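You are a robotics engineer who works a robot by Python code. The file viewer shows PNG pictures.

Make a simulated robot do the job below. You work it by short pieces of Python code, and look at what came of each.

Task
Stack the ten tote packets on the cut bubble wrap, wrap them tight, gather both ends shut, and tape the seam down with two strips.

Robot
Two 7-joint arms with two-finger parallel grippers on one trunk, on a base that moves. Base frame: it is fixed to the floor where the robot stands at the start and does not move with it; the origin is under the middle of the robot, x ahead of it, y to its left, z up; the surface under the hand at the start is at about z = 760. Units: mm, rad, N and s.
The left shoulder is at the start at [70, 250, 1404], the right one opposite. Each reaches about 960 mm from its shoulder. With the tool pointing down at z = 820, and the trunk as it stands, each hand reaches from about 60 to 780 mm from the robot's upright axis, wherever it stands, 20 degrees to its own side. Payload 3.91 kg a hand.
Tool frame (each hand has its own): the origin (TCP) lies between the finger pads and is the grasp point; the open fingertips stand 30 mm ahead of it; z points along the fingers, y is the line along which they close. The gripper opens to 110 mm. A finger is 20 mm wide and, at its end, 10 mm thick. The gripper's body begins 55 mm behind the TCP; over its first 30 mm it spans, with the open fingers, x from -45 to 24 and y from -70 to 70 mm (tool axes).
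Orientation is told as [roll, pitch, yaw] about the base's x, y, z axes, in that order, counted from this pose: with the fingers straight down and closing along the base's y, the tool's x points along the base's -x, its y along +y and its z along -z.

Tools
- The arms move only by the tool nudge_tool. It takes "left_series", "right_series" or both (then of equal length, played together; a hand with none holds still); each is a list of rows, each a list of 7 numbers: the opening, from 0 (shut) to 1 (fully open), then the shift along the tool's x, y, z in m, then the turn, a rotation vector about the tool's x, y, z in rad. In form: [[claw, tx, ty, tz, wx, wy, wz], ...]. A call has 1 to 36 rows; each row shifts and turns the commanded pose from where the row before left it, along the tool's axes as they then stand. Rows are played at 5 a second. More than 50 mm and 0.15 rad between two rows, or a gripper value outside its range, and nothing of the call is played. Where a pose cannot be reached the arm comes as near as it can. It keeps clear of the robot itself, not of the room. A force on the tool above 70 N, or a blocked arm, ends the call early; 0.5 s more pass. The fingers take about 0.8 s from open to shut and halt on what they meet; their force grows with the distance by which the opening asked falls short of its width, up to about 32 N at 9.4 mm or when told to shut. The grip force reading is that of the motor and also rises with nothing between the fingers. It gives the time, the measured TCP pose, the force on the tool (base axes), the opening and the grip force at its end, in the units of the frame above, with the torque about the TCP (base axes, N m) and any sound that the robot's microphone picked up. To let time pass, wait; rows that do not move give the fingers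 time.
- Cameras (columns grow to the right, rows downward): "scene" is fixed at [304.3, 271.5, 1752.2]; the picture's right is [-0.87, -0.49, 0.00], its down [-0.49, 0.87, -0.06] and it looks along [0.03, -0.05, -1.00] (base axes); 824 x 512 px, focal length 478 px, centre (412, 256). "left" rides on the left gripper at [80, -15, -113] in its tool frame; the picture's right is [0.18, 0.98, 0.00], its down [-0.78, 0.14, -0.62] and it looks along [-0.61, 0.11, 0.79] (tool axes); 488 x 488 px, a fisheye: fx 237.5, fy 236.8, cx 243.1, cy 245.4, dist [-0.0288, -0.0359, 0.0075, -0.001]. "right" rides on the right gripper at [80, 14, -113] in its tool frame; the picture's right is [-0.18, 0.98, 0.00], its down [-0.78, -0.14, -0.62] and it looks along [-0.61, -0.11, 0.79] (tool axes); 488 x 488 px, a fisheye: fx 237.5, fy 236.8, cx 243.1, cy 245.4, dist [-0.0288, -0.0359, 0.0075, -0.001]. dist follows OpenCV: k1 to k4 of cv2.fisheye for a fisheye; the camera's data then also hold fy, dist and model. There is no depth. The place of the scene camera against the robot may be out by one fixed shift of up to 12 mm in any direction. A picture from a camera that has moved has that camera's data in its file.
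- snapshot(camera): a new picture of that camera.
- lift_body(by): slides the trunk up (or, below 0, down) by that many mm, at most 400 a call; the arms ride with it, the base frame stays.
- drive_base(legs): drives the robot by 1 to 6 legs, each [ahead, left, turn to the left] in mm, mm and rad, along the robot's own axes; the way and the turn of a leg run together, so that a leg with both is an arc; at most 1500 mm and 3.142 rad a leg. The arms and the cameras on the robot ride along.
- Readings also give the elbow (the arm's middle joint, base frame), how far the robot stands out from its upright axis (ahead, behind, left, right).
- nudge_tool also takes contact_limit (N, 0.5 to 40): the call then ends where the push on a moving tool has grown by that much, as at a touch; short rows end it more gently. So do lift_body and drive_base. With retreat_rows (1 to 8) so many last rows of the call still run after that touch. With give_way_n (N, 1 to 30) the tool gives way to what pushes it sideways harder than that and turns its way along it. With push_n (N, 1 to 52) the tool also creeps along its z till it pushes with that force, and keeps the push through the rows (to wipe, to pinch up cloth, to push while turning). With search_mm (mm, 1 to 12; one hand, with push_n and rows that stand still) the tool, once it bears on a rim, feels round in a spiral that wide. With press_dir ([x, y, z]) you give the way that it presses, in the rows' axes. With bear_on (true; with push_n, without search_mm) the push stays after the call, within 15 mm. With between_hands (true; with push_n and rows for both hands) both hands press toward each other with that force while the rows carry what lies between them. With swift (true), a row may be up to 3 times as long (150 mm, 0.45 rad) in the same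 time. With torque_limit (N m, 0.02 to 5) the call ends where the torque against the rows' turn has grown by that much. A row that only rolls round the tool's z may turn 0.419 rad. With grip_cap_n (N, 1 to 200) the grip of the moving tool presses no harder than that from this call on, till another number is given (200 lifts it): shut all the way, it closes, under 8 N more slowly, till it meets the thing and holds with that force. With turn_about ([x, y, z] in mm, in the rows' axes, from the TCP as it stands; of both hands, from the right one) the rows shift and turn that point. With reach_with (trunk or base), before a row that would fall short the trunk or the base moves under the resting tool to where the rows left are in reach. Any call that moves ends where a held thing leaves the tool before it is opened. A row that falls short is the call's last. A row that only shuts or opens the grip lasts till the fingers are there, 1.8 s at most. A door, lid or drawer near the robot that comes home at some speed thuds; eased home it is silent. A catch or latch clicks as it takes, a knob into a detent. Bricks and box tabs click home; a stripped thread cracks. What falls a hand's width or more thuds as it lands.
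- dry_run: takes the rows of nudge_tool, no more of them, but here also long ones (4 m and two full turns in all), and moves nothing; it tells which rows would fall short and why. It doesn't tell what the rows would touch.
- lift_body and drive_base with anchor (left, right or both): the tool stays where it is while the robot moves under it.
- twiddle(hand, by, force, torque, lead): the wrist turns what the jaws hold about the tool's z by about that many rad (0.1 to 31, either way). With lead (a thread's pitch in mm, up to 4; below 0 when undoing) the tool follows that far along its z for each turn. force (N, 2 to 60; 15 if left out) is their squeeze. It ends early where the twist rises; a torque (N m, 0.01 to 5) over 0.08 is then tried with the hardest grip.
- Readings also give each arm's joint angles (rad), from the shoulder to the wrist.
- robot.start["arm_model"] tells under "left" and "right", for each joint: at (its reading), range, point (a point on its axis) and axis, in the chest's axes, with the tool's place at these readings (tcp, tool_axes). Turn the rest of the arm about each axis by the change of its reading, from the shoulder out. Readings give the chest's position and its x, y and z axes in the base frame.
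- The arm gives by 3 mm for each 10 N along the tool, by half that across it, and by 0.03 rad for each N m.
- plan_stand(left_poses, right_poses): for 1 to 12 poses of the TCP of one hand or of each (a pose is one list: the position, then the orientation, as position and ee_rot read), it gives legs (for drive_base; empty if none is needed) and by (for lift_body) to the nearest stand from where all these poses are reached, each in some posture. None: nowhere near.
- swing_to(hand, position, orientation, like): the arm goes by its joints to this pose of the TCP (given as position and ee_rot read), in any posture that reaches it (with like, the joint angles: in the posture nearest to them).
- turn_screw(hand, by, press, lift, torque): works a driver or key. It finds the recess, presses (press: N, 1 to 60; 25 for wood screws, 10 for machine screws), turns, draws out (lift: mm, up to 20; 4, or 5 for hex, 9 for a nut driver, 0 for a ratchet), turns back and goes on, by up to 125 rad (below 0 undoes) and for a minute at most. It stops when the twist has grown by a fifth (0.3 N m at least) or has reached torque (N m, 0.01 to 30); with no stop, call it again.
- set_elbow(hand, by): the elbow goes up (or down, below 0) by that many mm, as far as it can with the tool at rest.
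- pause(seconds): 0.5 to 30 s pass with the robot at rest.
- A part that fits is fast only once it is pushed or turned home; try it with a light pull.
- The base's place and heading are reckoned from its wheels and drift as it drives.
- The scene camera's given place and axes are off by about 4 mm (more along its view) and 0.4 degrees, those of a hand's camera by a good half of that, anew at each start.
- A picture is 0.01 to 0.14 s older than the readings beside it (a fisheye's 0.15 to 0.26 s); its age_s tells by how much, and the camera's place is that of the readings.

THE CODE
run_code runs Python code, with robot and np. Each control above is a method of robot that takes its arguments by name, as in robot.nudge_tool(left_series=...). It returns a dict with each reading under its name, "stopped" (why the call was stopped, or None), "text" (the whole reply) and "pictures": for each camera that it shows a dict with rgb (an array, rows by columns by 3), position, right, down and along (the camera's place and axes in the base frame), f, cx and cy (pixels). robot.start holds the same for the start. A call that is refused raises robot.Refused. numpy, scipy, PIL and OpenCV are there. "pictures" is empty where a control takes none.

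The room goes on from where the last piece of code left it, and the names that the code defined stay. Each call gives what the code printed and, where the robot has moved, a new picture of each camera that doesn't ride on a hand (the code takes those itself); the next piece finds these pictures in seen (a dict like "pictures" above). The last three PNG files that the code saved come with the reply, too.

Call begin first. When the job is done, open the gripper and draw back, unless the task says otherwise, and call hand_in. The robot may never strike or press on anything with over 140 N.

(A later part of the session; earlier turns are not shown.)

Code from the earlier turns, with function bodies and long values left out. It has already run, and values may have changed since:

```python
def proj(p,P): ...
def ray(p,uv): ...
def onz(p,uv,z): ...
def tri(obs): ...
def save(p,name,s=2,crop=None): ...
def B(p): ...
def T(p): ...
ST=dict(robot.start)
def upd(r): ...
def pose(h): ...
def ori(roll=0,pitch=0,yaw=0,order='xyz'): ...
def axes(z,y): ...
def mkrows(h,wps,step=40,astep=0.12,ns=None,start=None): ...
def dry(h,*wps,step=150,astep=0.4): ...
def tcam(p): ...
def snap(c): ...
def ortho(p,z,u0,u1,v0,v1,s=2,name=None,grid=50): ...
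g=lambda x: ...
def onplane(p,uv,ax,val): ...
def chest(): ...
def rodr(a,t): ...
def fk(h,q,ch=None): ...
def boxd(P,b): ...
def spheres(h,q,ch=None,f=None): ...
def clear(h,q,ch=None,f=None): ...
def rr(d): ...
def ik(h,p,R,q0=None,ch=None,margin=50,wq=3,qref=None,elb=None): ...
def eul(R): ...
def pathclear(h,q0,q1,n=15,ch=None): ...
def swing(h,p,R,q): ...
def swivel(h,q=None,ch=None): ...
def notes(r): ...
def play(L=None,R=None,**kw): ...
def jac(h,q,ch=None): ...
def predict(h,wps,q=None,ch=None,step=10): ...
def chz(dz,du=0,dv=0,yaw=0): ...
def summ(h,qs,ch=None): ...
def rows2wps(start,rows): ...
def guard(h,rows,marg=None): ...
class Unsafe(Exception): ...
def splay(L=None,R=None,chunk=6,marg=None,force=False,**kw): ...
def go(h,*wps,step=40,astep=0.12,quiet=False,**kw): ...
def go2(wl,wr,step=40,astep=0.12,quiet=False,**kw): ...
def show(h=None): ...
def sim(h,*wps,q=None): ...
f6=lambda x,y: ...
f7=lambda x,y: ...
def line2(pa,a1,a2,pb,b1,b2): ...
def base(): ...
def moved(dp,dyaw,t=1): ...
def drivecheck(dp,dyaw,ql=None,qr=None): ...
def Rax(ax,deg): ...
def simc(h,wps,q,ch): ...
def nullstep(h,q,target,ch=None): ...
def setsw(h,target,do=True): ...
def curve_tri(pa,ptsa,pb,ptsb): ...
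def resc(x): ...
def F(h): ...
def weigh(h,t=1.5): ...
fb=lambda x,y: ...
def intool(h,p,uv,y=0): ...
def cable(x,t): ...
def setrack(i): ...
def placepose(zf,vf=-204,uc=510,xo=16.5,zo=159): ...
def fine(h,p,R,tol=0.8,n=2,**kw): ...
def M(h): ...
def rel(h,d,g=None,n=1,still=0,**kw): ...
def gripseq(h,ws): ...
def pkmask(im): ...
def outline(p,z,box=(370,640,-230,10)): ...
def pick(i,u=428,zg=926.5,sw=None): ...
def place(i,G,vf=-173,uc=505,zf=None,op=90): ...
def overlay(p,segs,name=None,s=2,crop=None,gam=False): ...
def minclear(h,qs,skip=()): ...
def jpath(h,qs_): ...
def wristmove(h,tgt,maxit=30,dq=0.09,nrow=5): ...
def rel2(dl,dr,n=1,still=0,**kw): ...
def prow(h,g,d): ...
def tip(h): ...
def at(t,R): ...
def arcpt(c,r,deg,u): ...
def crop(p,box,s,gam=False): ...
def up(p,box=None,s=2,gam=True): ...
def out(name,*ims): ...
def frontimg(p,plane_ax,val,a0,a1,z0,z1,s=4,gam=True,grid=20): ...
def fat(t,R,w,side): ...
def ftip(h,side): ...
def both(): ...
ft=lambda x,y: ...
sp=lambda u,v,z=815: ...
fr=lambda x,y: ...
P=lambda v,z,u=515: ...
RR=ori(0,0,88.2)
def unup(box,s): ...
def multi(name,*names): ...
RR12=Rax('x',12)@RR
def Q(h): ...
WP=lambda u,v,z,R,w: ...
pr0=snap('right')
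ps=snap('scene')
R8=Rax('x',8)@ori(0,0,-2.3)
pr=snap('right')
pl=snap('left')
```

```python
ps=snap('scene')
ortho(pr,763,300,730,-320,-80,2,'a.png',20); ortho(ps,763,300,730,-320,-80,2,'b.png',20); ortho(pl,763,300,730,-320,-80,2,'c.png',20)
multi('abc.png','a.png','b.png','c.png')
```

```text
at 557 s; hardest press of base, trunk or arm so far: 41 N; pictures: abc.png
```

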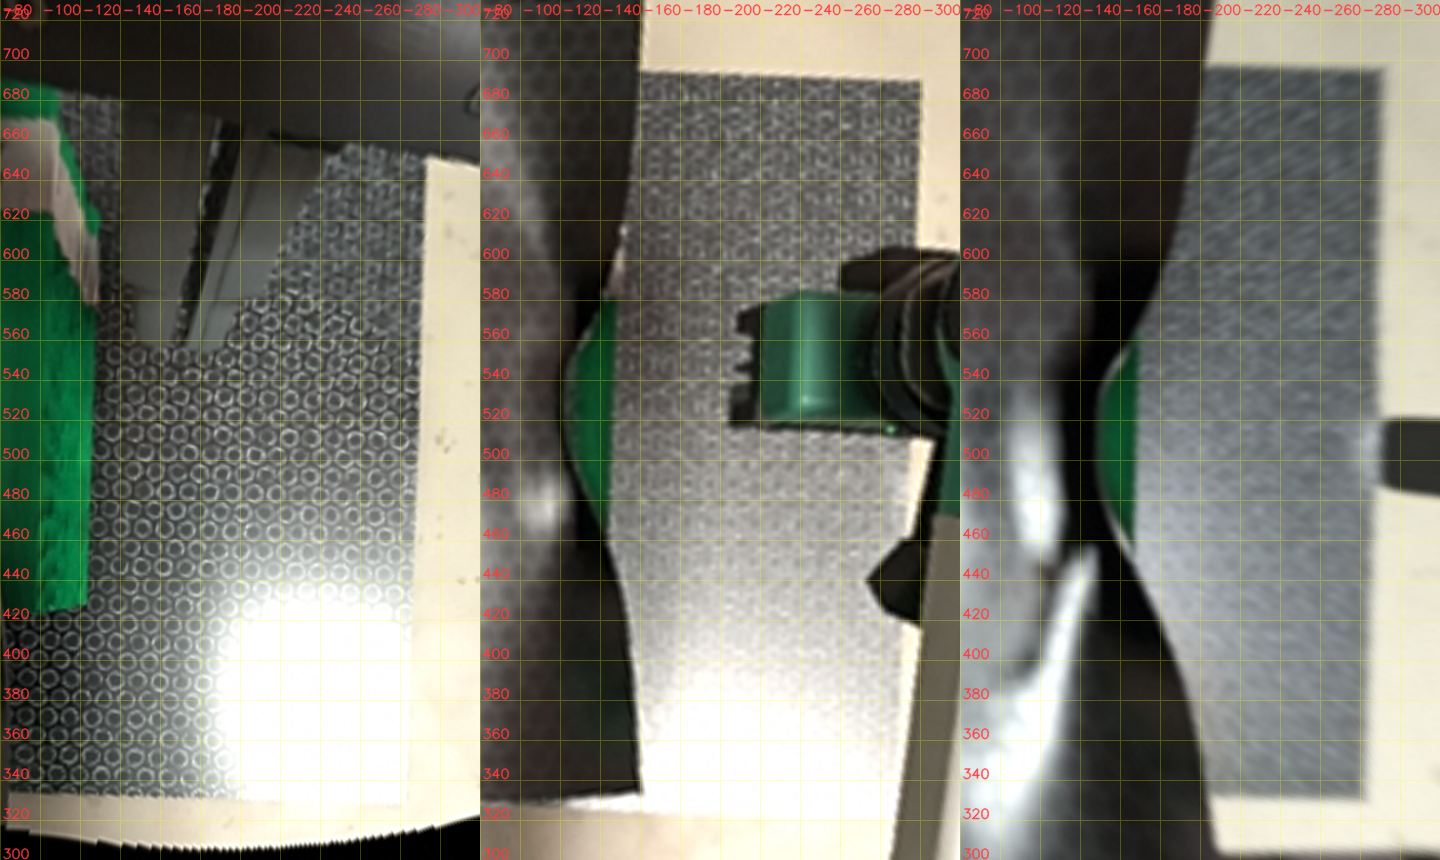

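```python
R6=Rax('z',21)@Rax('x',6)@ori(0,0,0)
t=np.array([544.3,-145,766.])
p0=fat(t,R6,14,1); print(p0)
go('right',(p0+np.array([0,-15,90]),R6,14),(p0+np.array([0,-6,12]),R6,14),quiet=True)
fine('right',p0+np.array([0,0,3]),R6)
print(ftip('right',1),ftip('right',-1),F('right'))
r=play(R=[prow('right',14,(0,0,0))]*3,push_n=10)
print(ftip('right',1),ftip('right',-1),F('right'))
y=pose('right')[1][:,1]
rows=[prow('right',w,tuple(y*2.0)) for w in (18,22,26,30,34)]+[prow('right',34,(0,0,0))]*2
r=play(R=rows,push_n=10)
print(ftip('right',1),ftip('right',-1),F('right'))
pr=snap('right'); pl=snap('left'); save(pr,'r.png',2); save(pl,'l.png',2)
ortho(pr,830,400,640,-160,-60,3,'a.png',20); ortho(pr,764,400,640,-160,-60,3,'b.png',20)
multi('abc.png','a.png','b.png')
```

```text
[ 547.9 -154.4  795.1]
[ 546.7 -144.   770.8] [ 551.8 -157.4  769.3] [-0.7 -0.1 -0.8]
[ 545.2 -143.9  764.5] [ 550.3 -157.2  763. ] [-1.3 -0.9 11.3]
[ 540.2 -126.7  768.1] [ 552.3 -158.6  764.8] [ 0.8 -1.9 11. ]
at 563 s; hardest press of base, trunk or arm so far: 41 N; pictures: scene, r.png, l.png, abc.png
```

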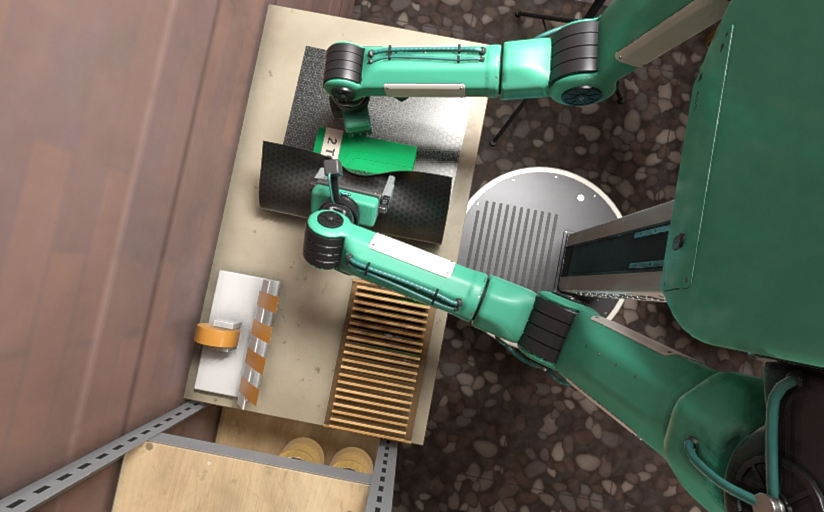

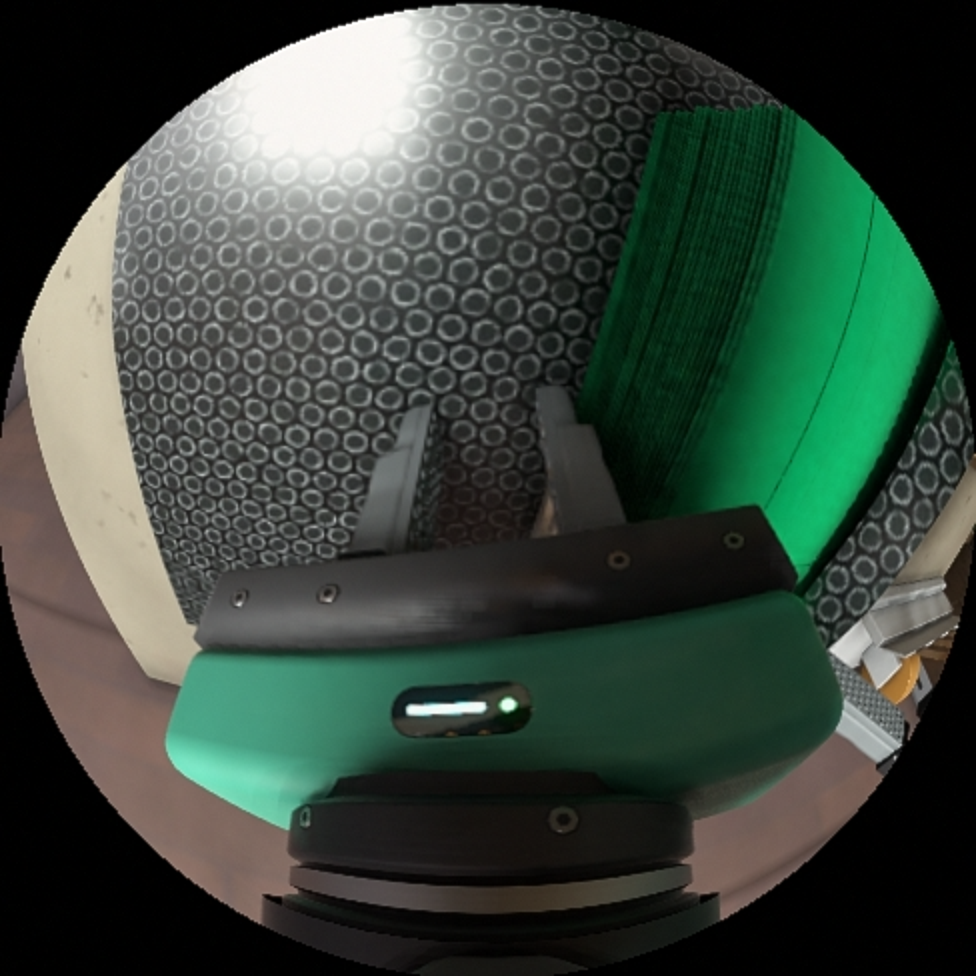

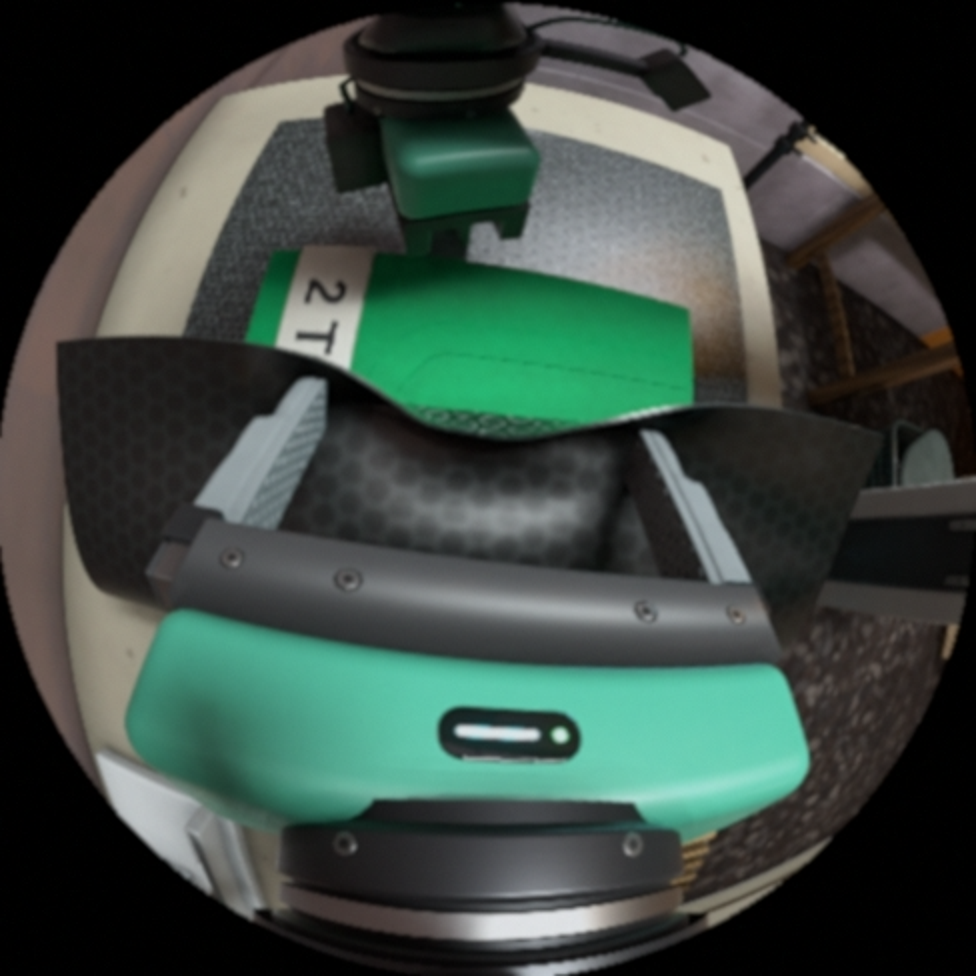

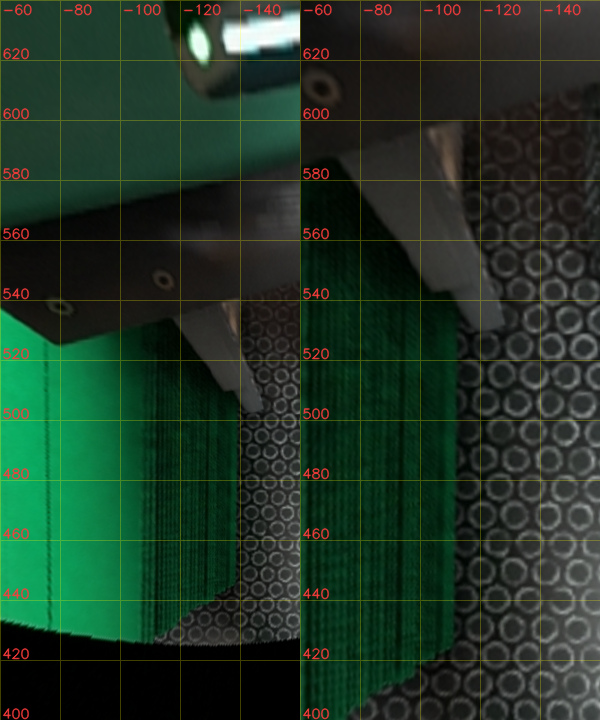

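```python
print(P(-28,850))
go('left',P(-36,842),P(-46,839),P(-62,839),quiet=True,step=5)
print(tip('left'),F('left'),F('right'))
pr=snap('right'); pl=snap('left'); save(pr,'r.png',2); save(pl,'l.png',2)
ps=snap('scene');ortho(ps,800,280,800,-400,300,1.5,'o.png')
```

```text
(array([515.6,  -7.9, 872.3]), array([[-0. , -1. , -0. ],
       [-0.7,  0. , -0.7],
       [ 0.7, -0. , -0.7]]), 110)
[516.  -61.1 841.3] [0.1 1.5 7.7] [ 2.4 -2.4  9.4]
at 565 s; hardest press of base, trunk or arm so far: 41 N; pictures: scene, r.png, l.png, o.png
```

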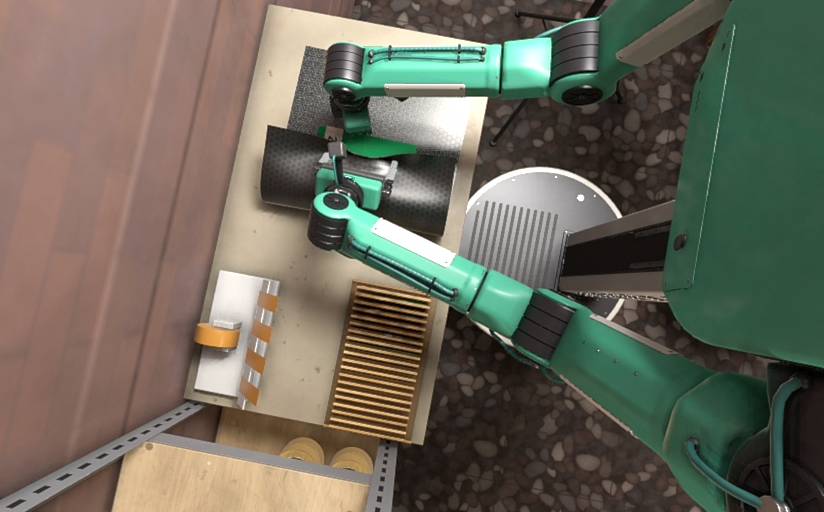

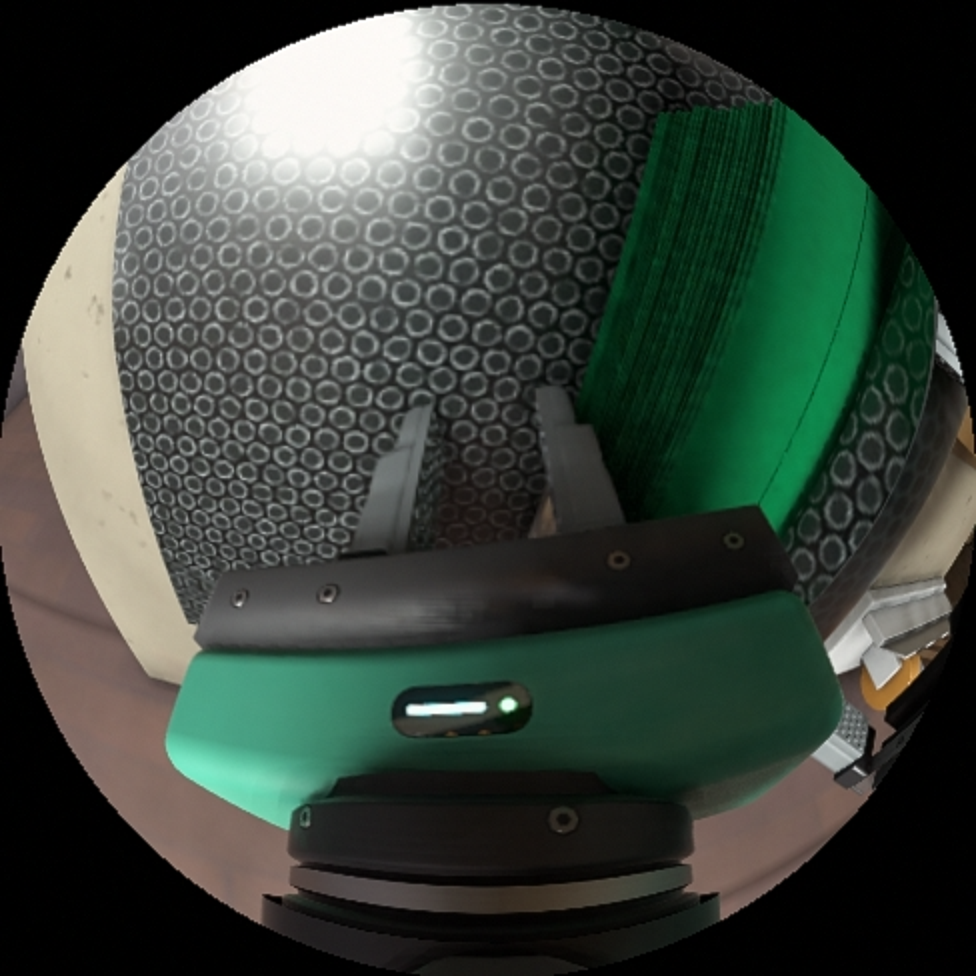

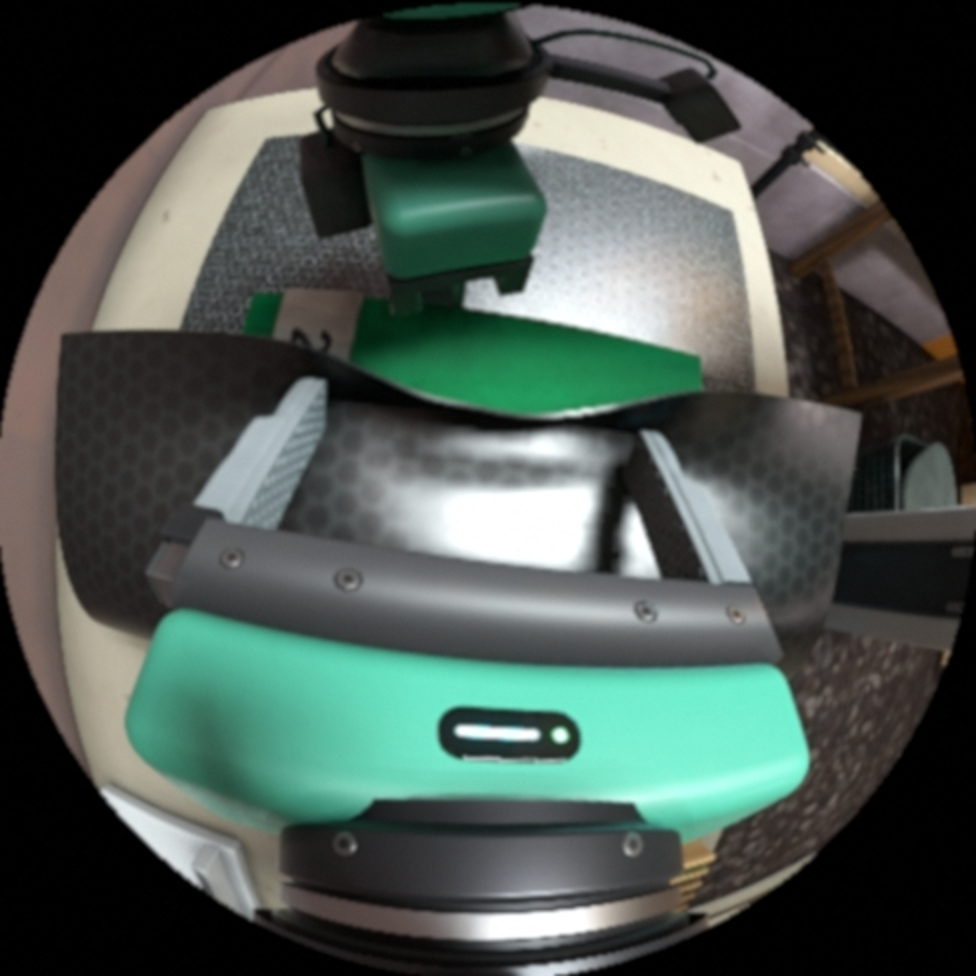

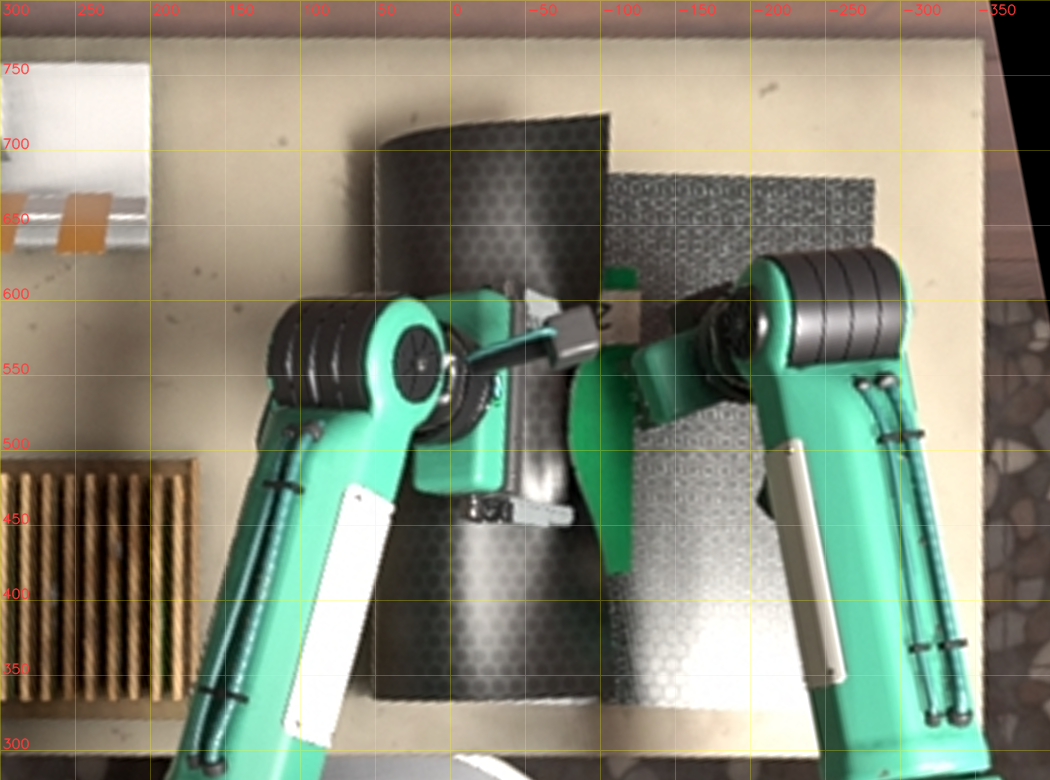

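```python
go('left',P(-63,840.5),P(-79,840.5),quiet=True,step=4)
print(tip('left'),F('left'),F('right'))
pr=snap('right'); save(pr,'r.png',2)
y=pose('right')[1][:,1]
r=play(R=[prow('right',26,tuple(-y*5+np.array([0,0,3]))),prow('right',20,tuple(-y*10+np.array([0,0,10])))])
p,R=pose('right')
go('right',(p+np.array([0,-25,90]),R,16),quiet=True)
RR30=Rax('x',30)@RR
print(sim('right',WP(510,-150,900,RR30,16),WP(510,-70,872,RR30,16)))
go('right',WP(510,-150,900,RR30,16),quiet=True)
show('right'); print(F('left'))
pr=snap('right'); pl=snap('left'); save(pr,'r2.png',2); save(pl,'l.png',2)
```

```text
[513.8 -79.9 841.3] [-1.1  1.6  9.1] [ 2.2 -3.7  8.9]
right {'soft': 55, 'soft2': 90, 'cable': 100} lim [1.29, 0.35, 2.31, 0.91, 2.16, 0.3, 1.68] q [0.16, 0.06, -0.25, 1.51, 0.6, -1.52, -1.28] elb [ 150.8 -269.8 1052. ] 6.9
[ 0.2  0.1 -0.3  1.5  0.6 -1.5 -1.3]
right p [ 510.8 -165.1  926.4] z [0.0, 0.5, -0.87] y [-1.0, 0.03, 0.01] F [ 0.3 -0.4  0.6] w 16.6 gf 0.1 elb [ 142.3 -312.8 1056.6] sw 13.3 q [0.14, 0.17, -0.15, 1.62, 0.7, -1.63, -1.33] {'soft': 53}
[0.2 1.3 9.3]
at 572 s; hardest press of base, trunk or arm so far: 41 N; pictures: scene, r.png, r2.png, l.png
```

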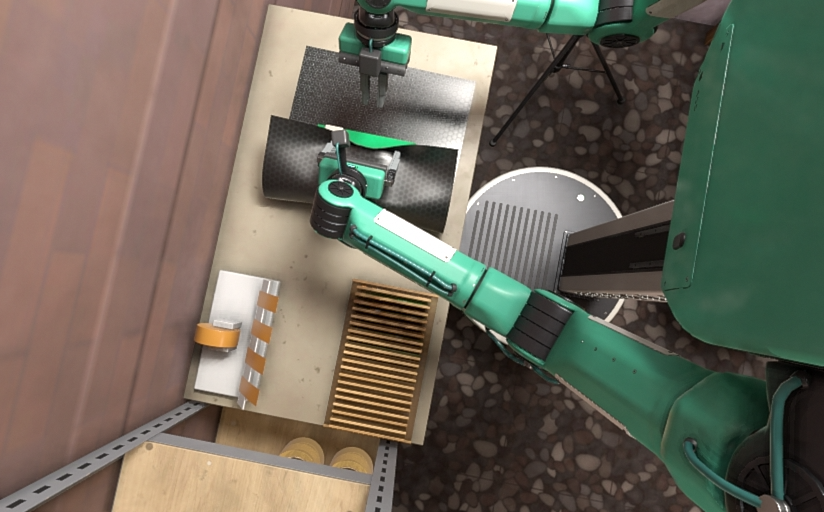

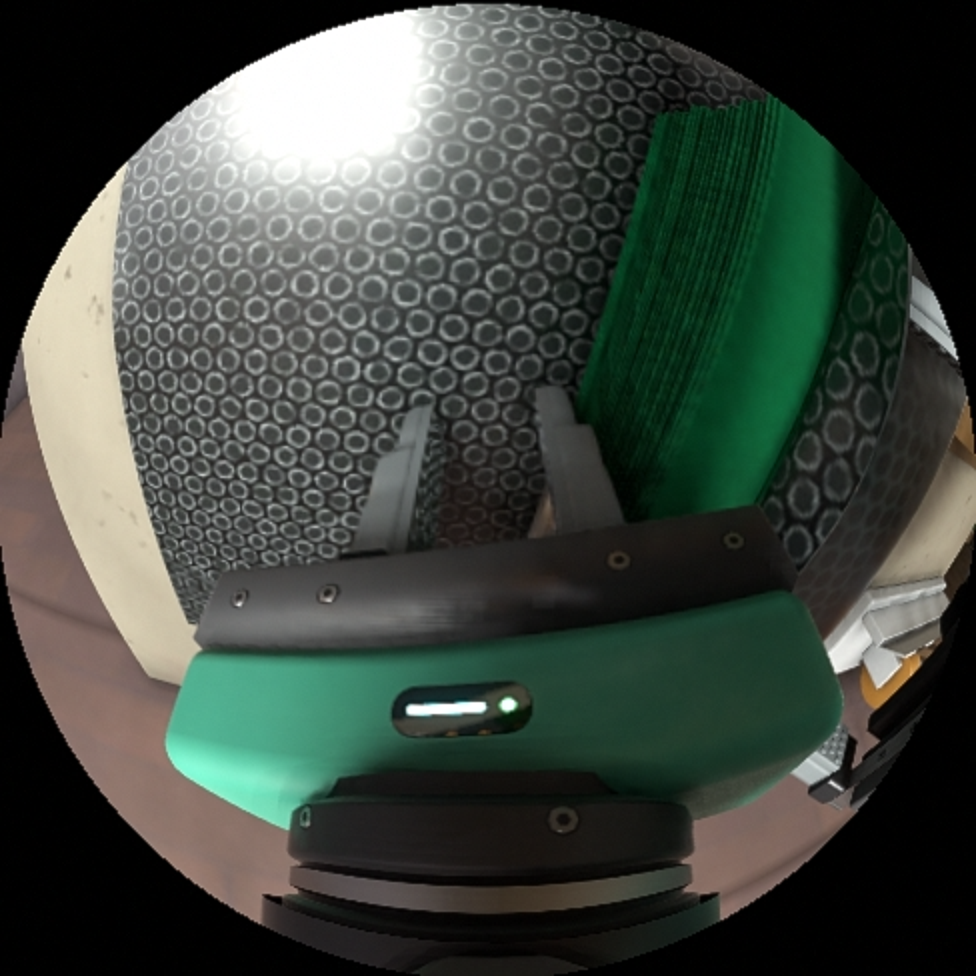

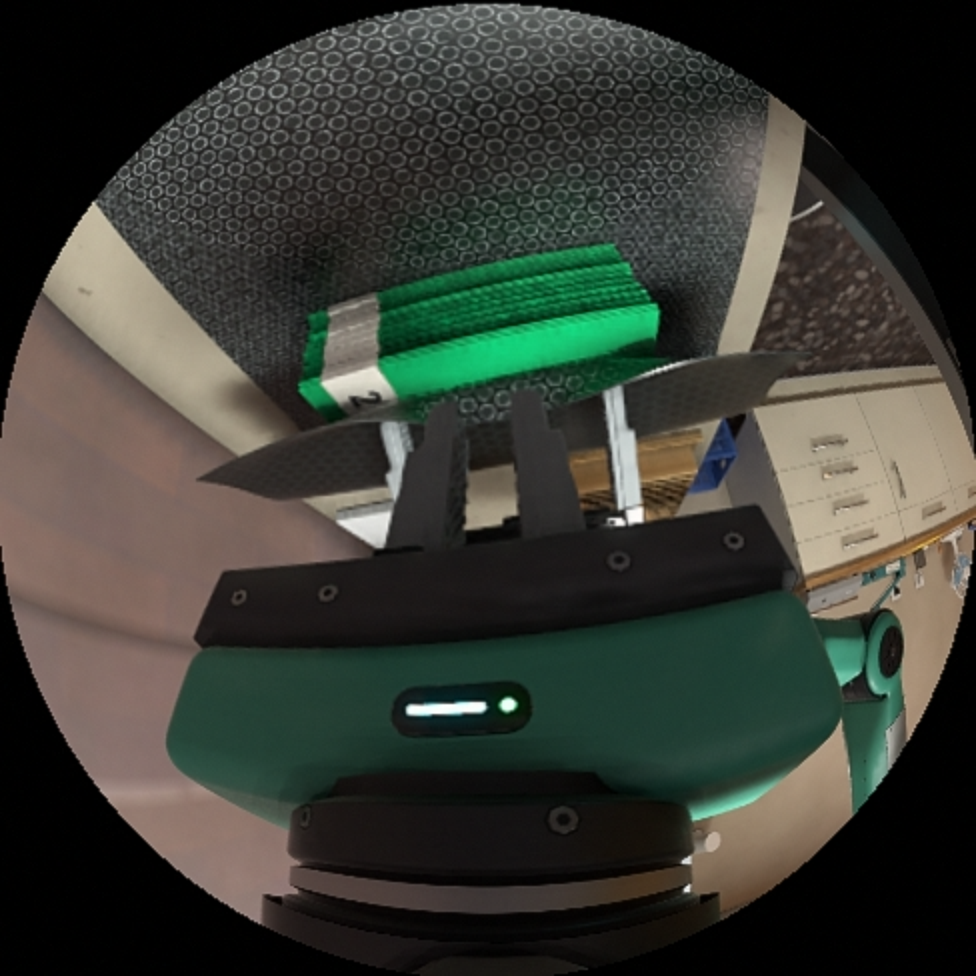

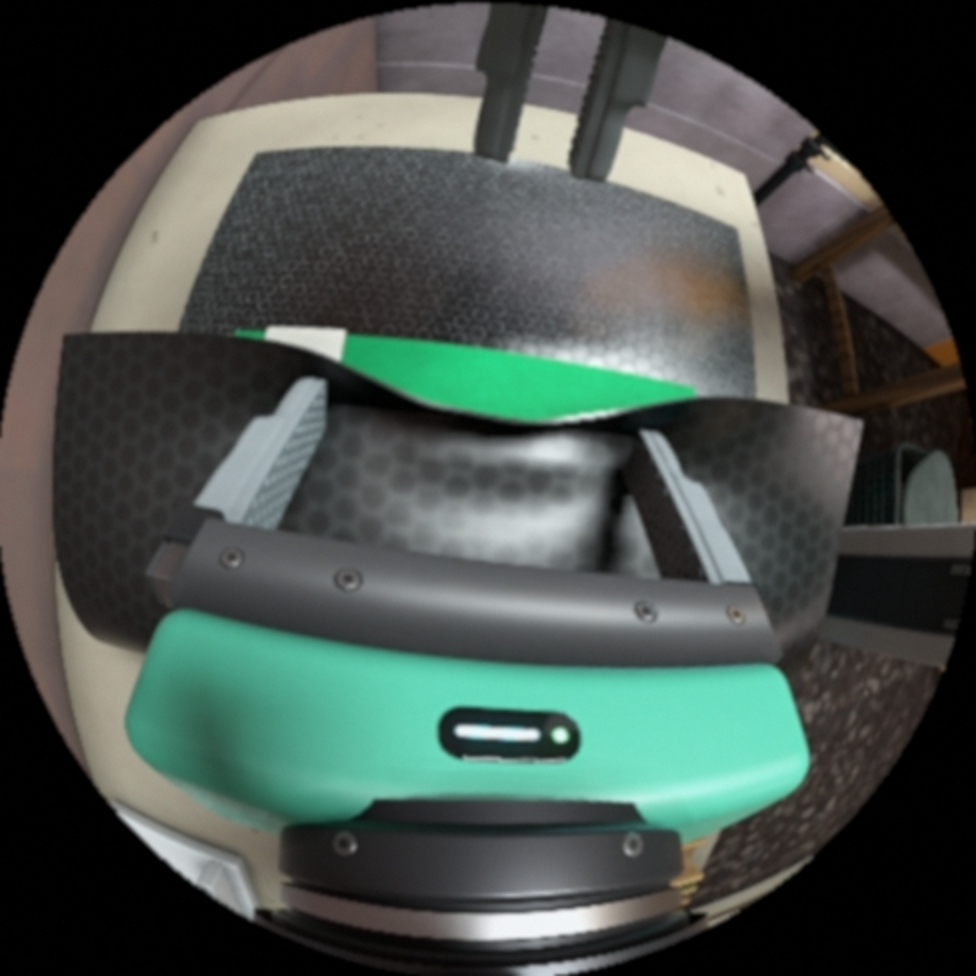

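```python
go('right',WP(510,-95,885,RR30,16),WP(510,-64,872,RR30,16),quiet=True,step=20)
print(tip('right'),F('right'),F('left'))
pr=snap('right'); pl=snap('left'); save(pr,'r2.png',2); save(pl,'l.png',2)
```

```text
[509.8 -62.4 873.6] [ 0.5 -0.5  0.3] [0.3 0.9 8.6]
at 573 s; hardest press of base, trunk or arm so far: 41 N; pictures: scene, r2.png, l.png
```

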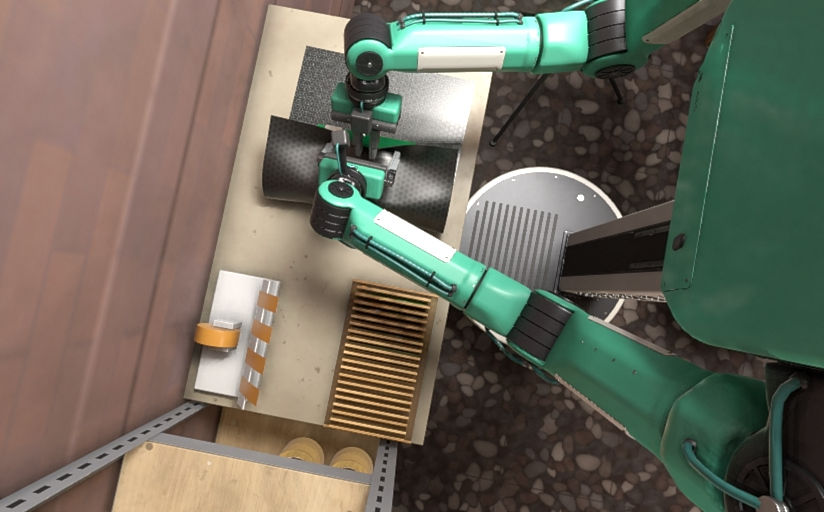

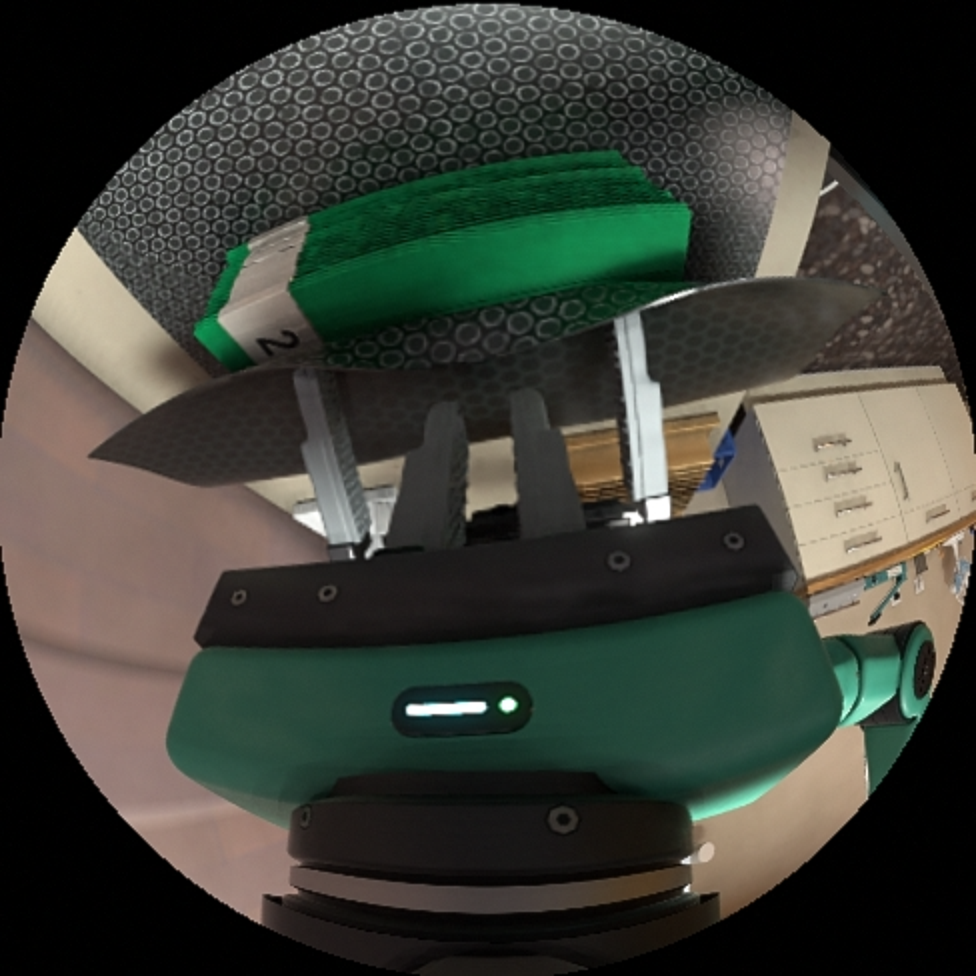

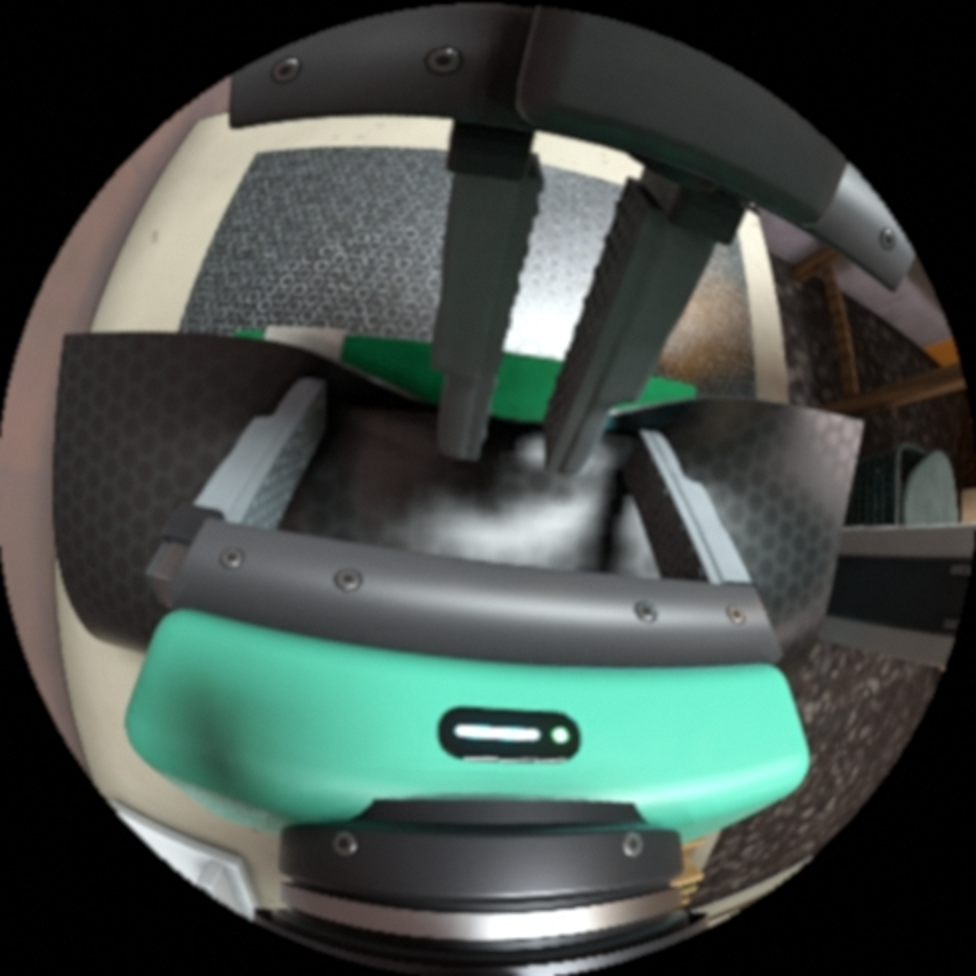

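```python
go('right',WP(510,-64,850,RR30,16),WP(510,-74,844,RR30,16),quiet=True,step=8)
print(tip('right'),F('right'),F('left'))
pr0=snap('right')
go('right',WP(510,-86,841,RR30,16),quiet=True,step=4)
print(tip('right'),F('right'),F('left'))
pr=snap('right'); pl=snap('left'); save(pr0,'r.png',2); save(pr,'r2.png',2); save(pl,'l.png',2)
```

```text
[511.2 -75.1 844.5] [0.7 0.3 0.4] [1.  1.  8.7]
[508.7 -86.5 840.6] [-1.   0.4  1.8] [ 0.9 -0.4  8.4]
at 576 s; hardest press of base, trunk or arm so far: 41 N; pictures: scene, r.png, r2.png, l.png
```

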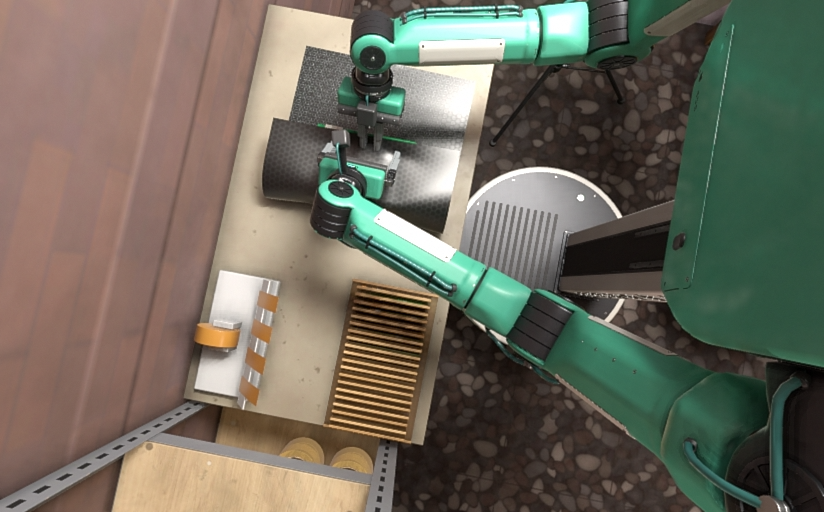

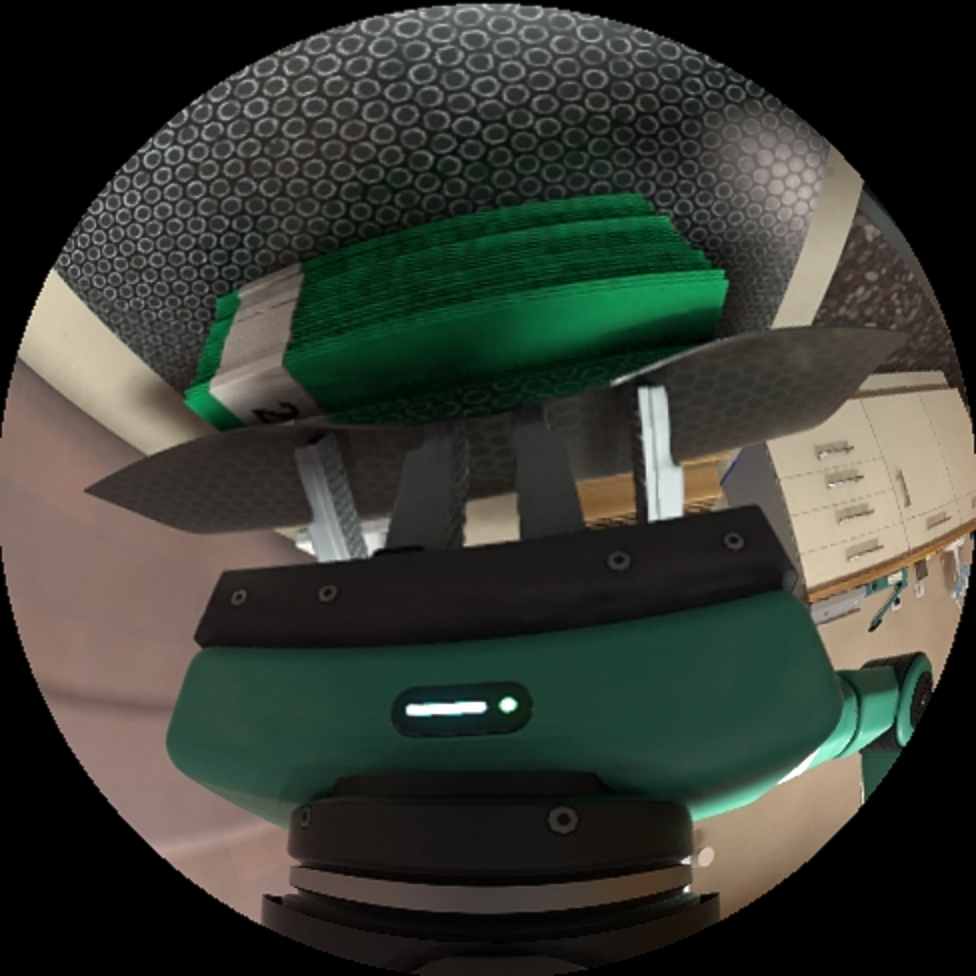

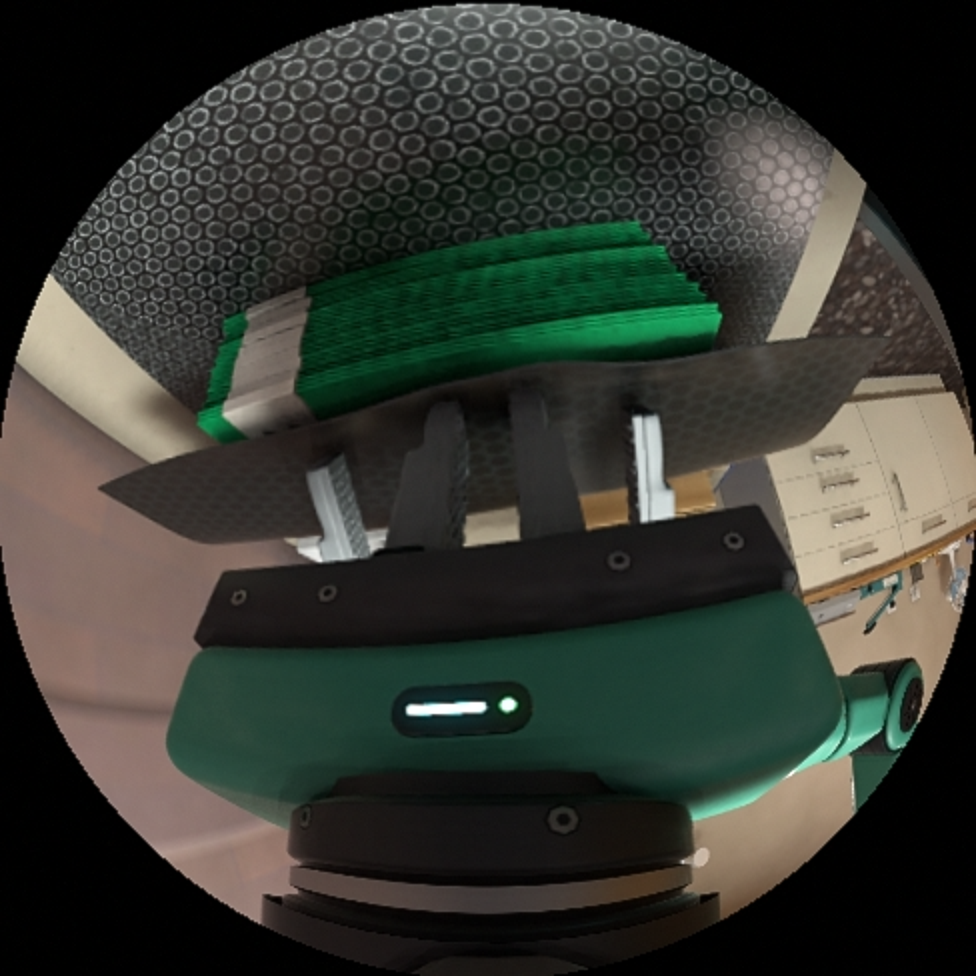

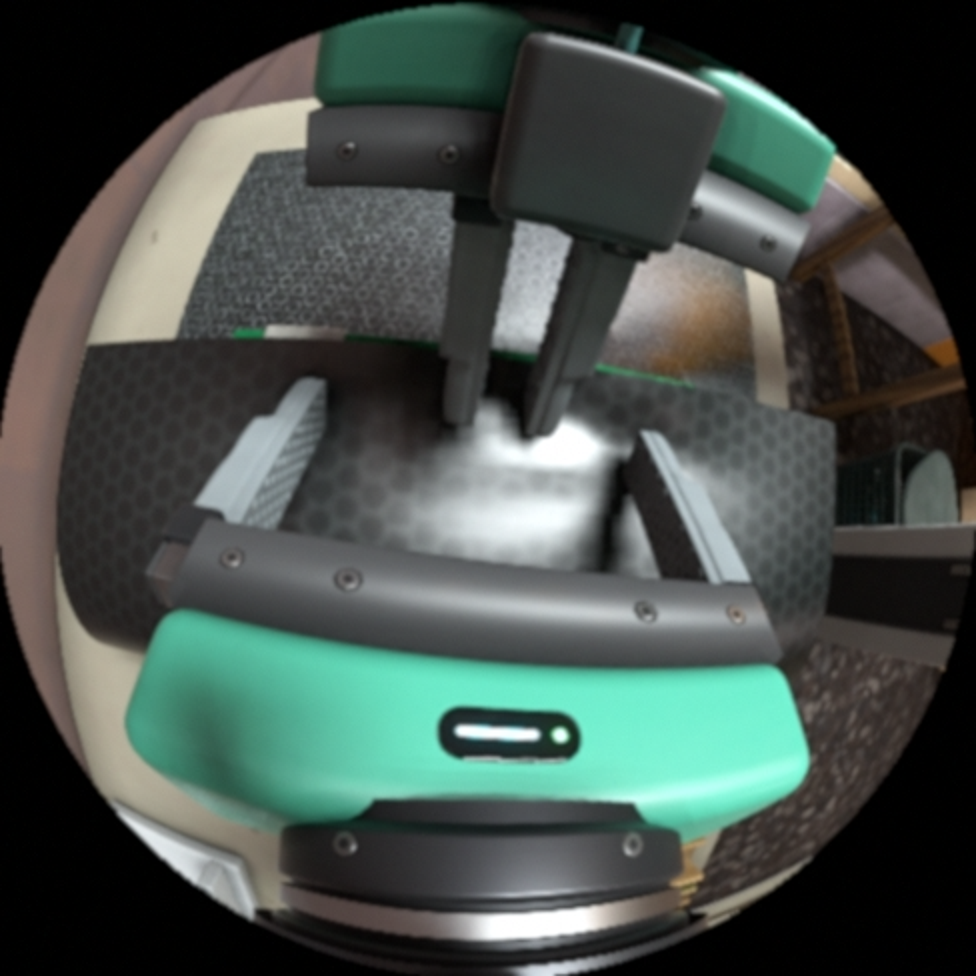

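```python
go('right',WP(510,-86,838,RR30,16),quiet=True,step=4)
print(tip('right'),F('right'),F('left'))
go('left',P(-78,850),P(-22,852),P(-26,843),quiet=True,step=12)
print(tip('left'),F('right'),F('left'))
# right: lift a little, straighten, press flat
go('right',WP(510,-86,842,RR30,16),WP(510,-86,838,RR,16),quiet=True,step=10,astep=0.08)
print(tip('right'),F('right'),F('left'))
r=play(R=[prow('right',16,(0,0,0))]*15,push_n=15)
print(tip('right'),F('right'),F('left'))
pr0=snap('right')
go('right',WP(510,-86,850,RR,16),WP(510,-86,880,RR,16),quiet=True,step=10)
print(tip('right'),F('right'),F('left'))
pr=snap('right'); pl=snap('left'); save(pr0,'r.png',2); save(pr,'r2.png',2); save(pl,'l.png',2)
```

```text
[509.5 -86.8 838.7] [-1.3 -0.2  5.7] [3.2 0.5 6.6]
[514.4 -24.2 841.7] [-0.9  0.3  6.2] [0.4 0.6 3. ]
[512.  -85.  835.4] [0.5 0.5 5.7] [1.2 1.5 1.7]
[512.8 -83.1 833.6] [ 1.2 -0.3 15.3] [0.6 1.1 1.4]
[508.  -88.4 874.1] [-0.1 -0.2  0.8] [-0.5 -0.2  3.6]
at 585 s; hardest press of base, trunk or arm so far: 41 N; pictures: scene, r.png, r2.png, l.png
```

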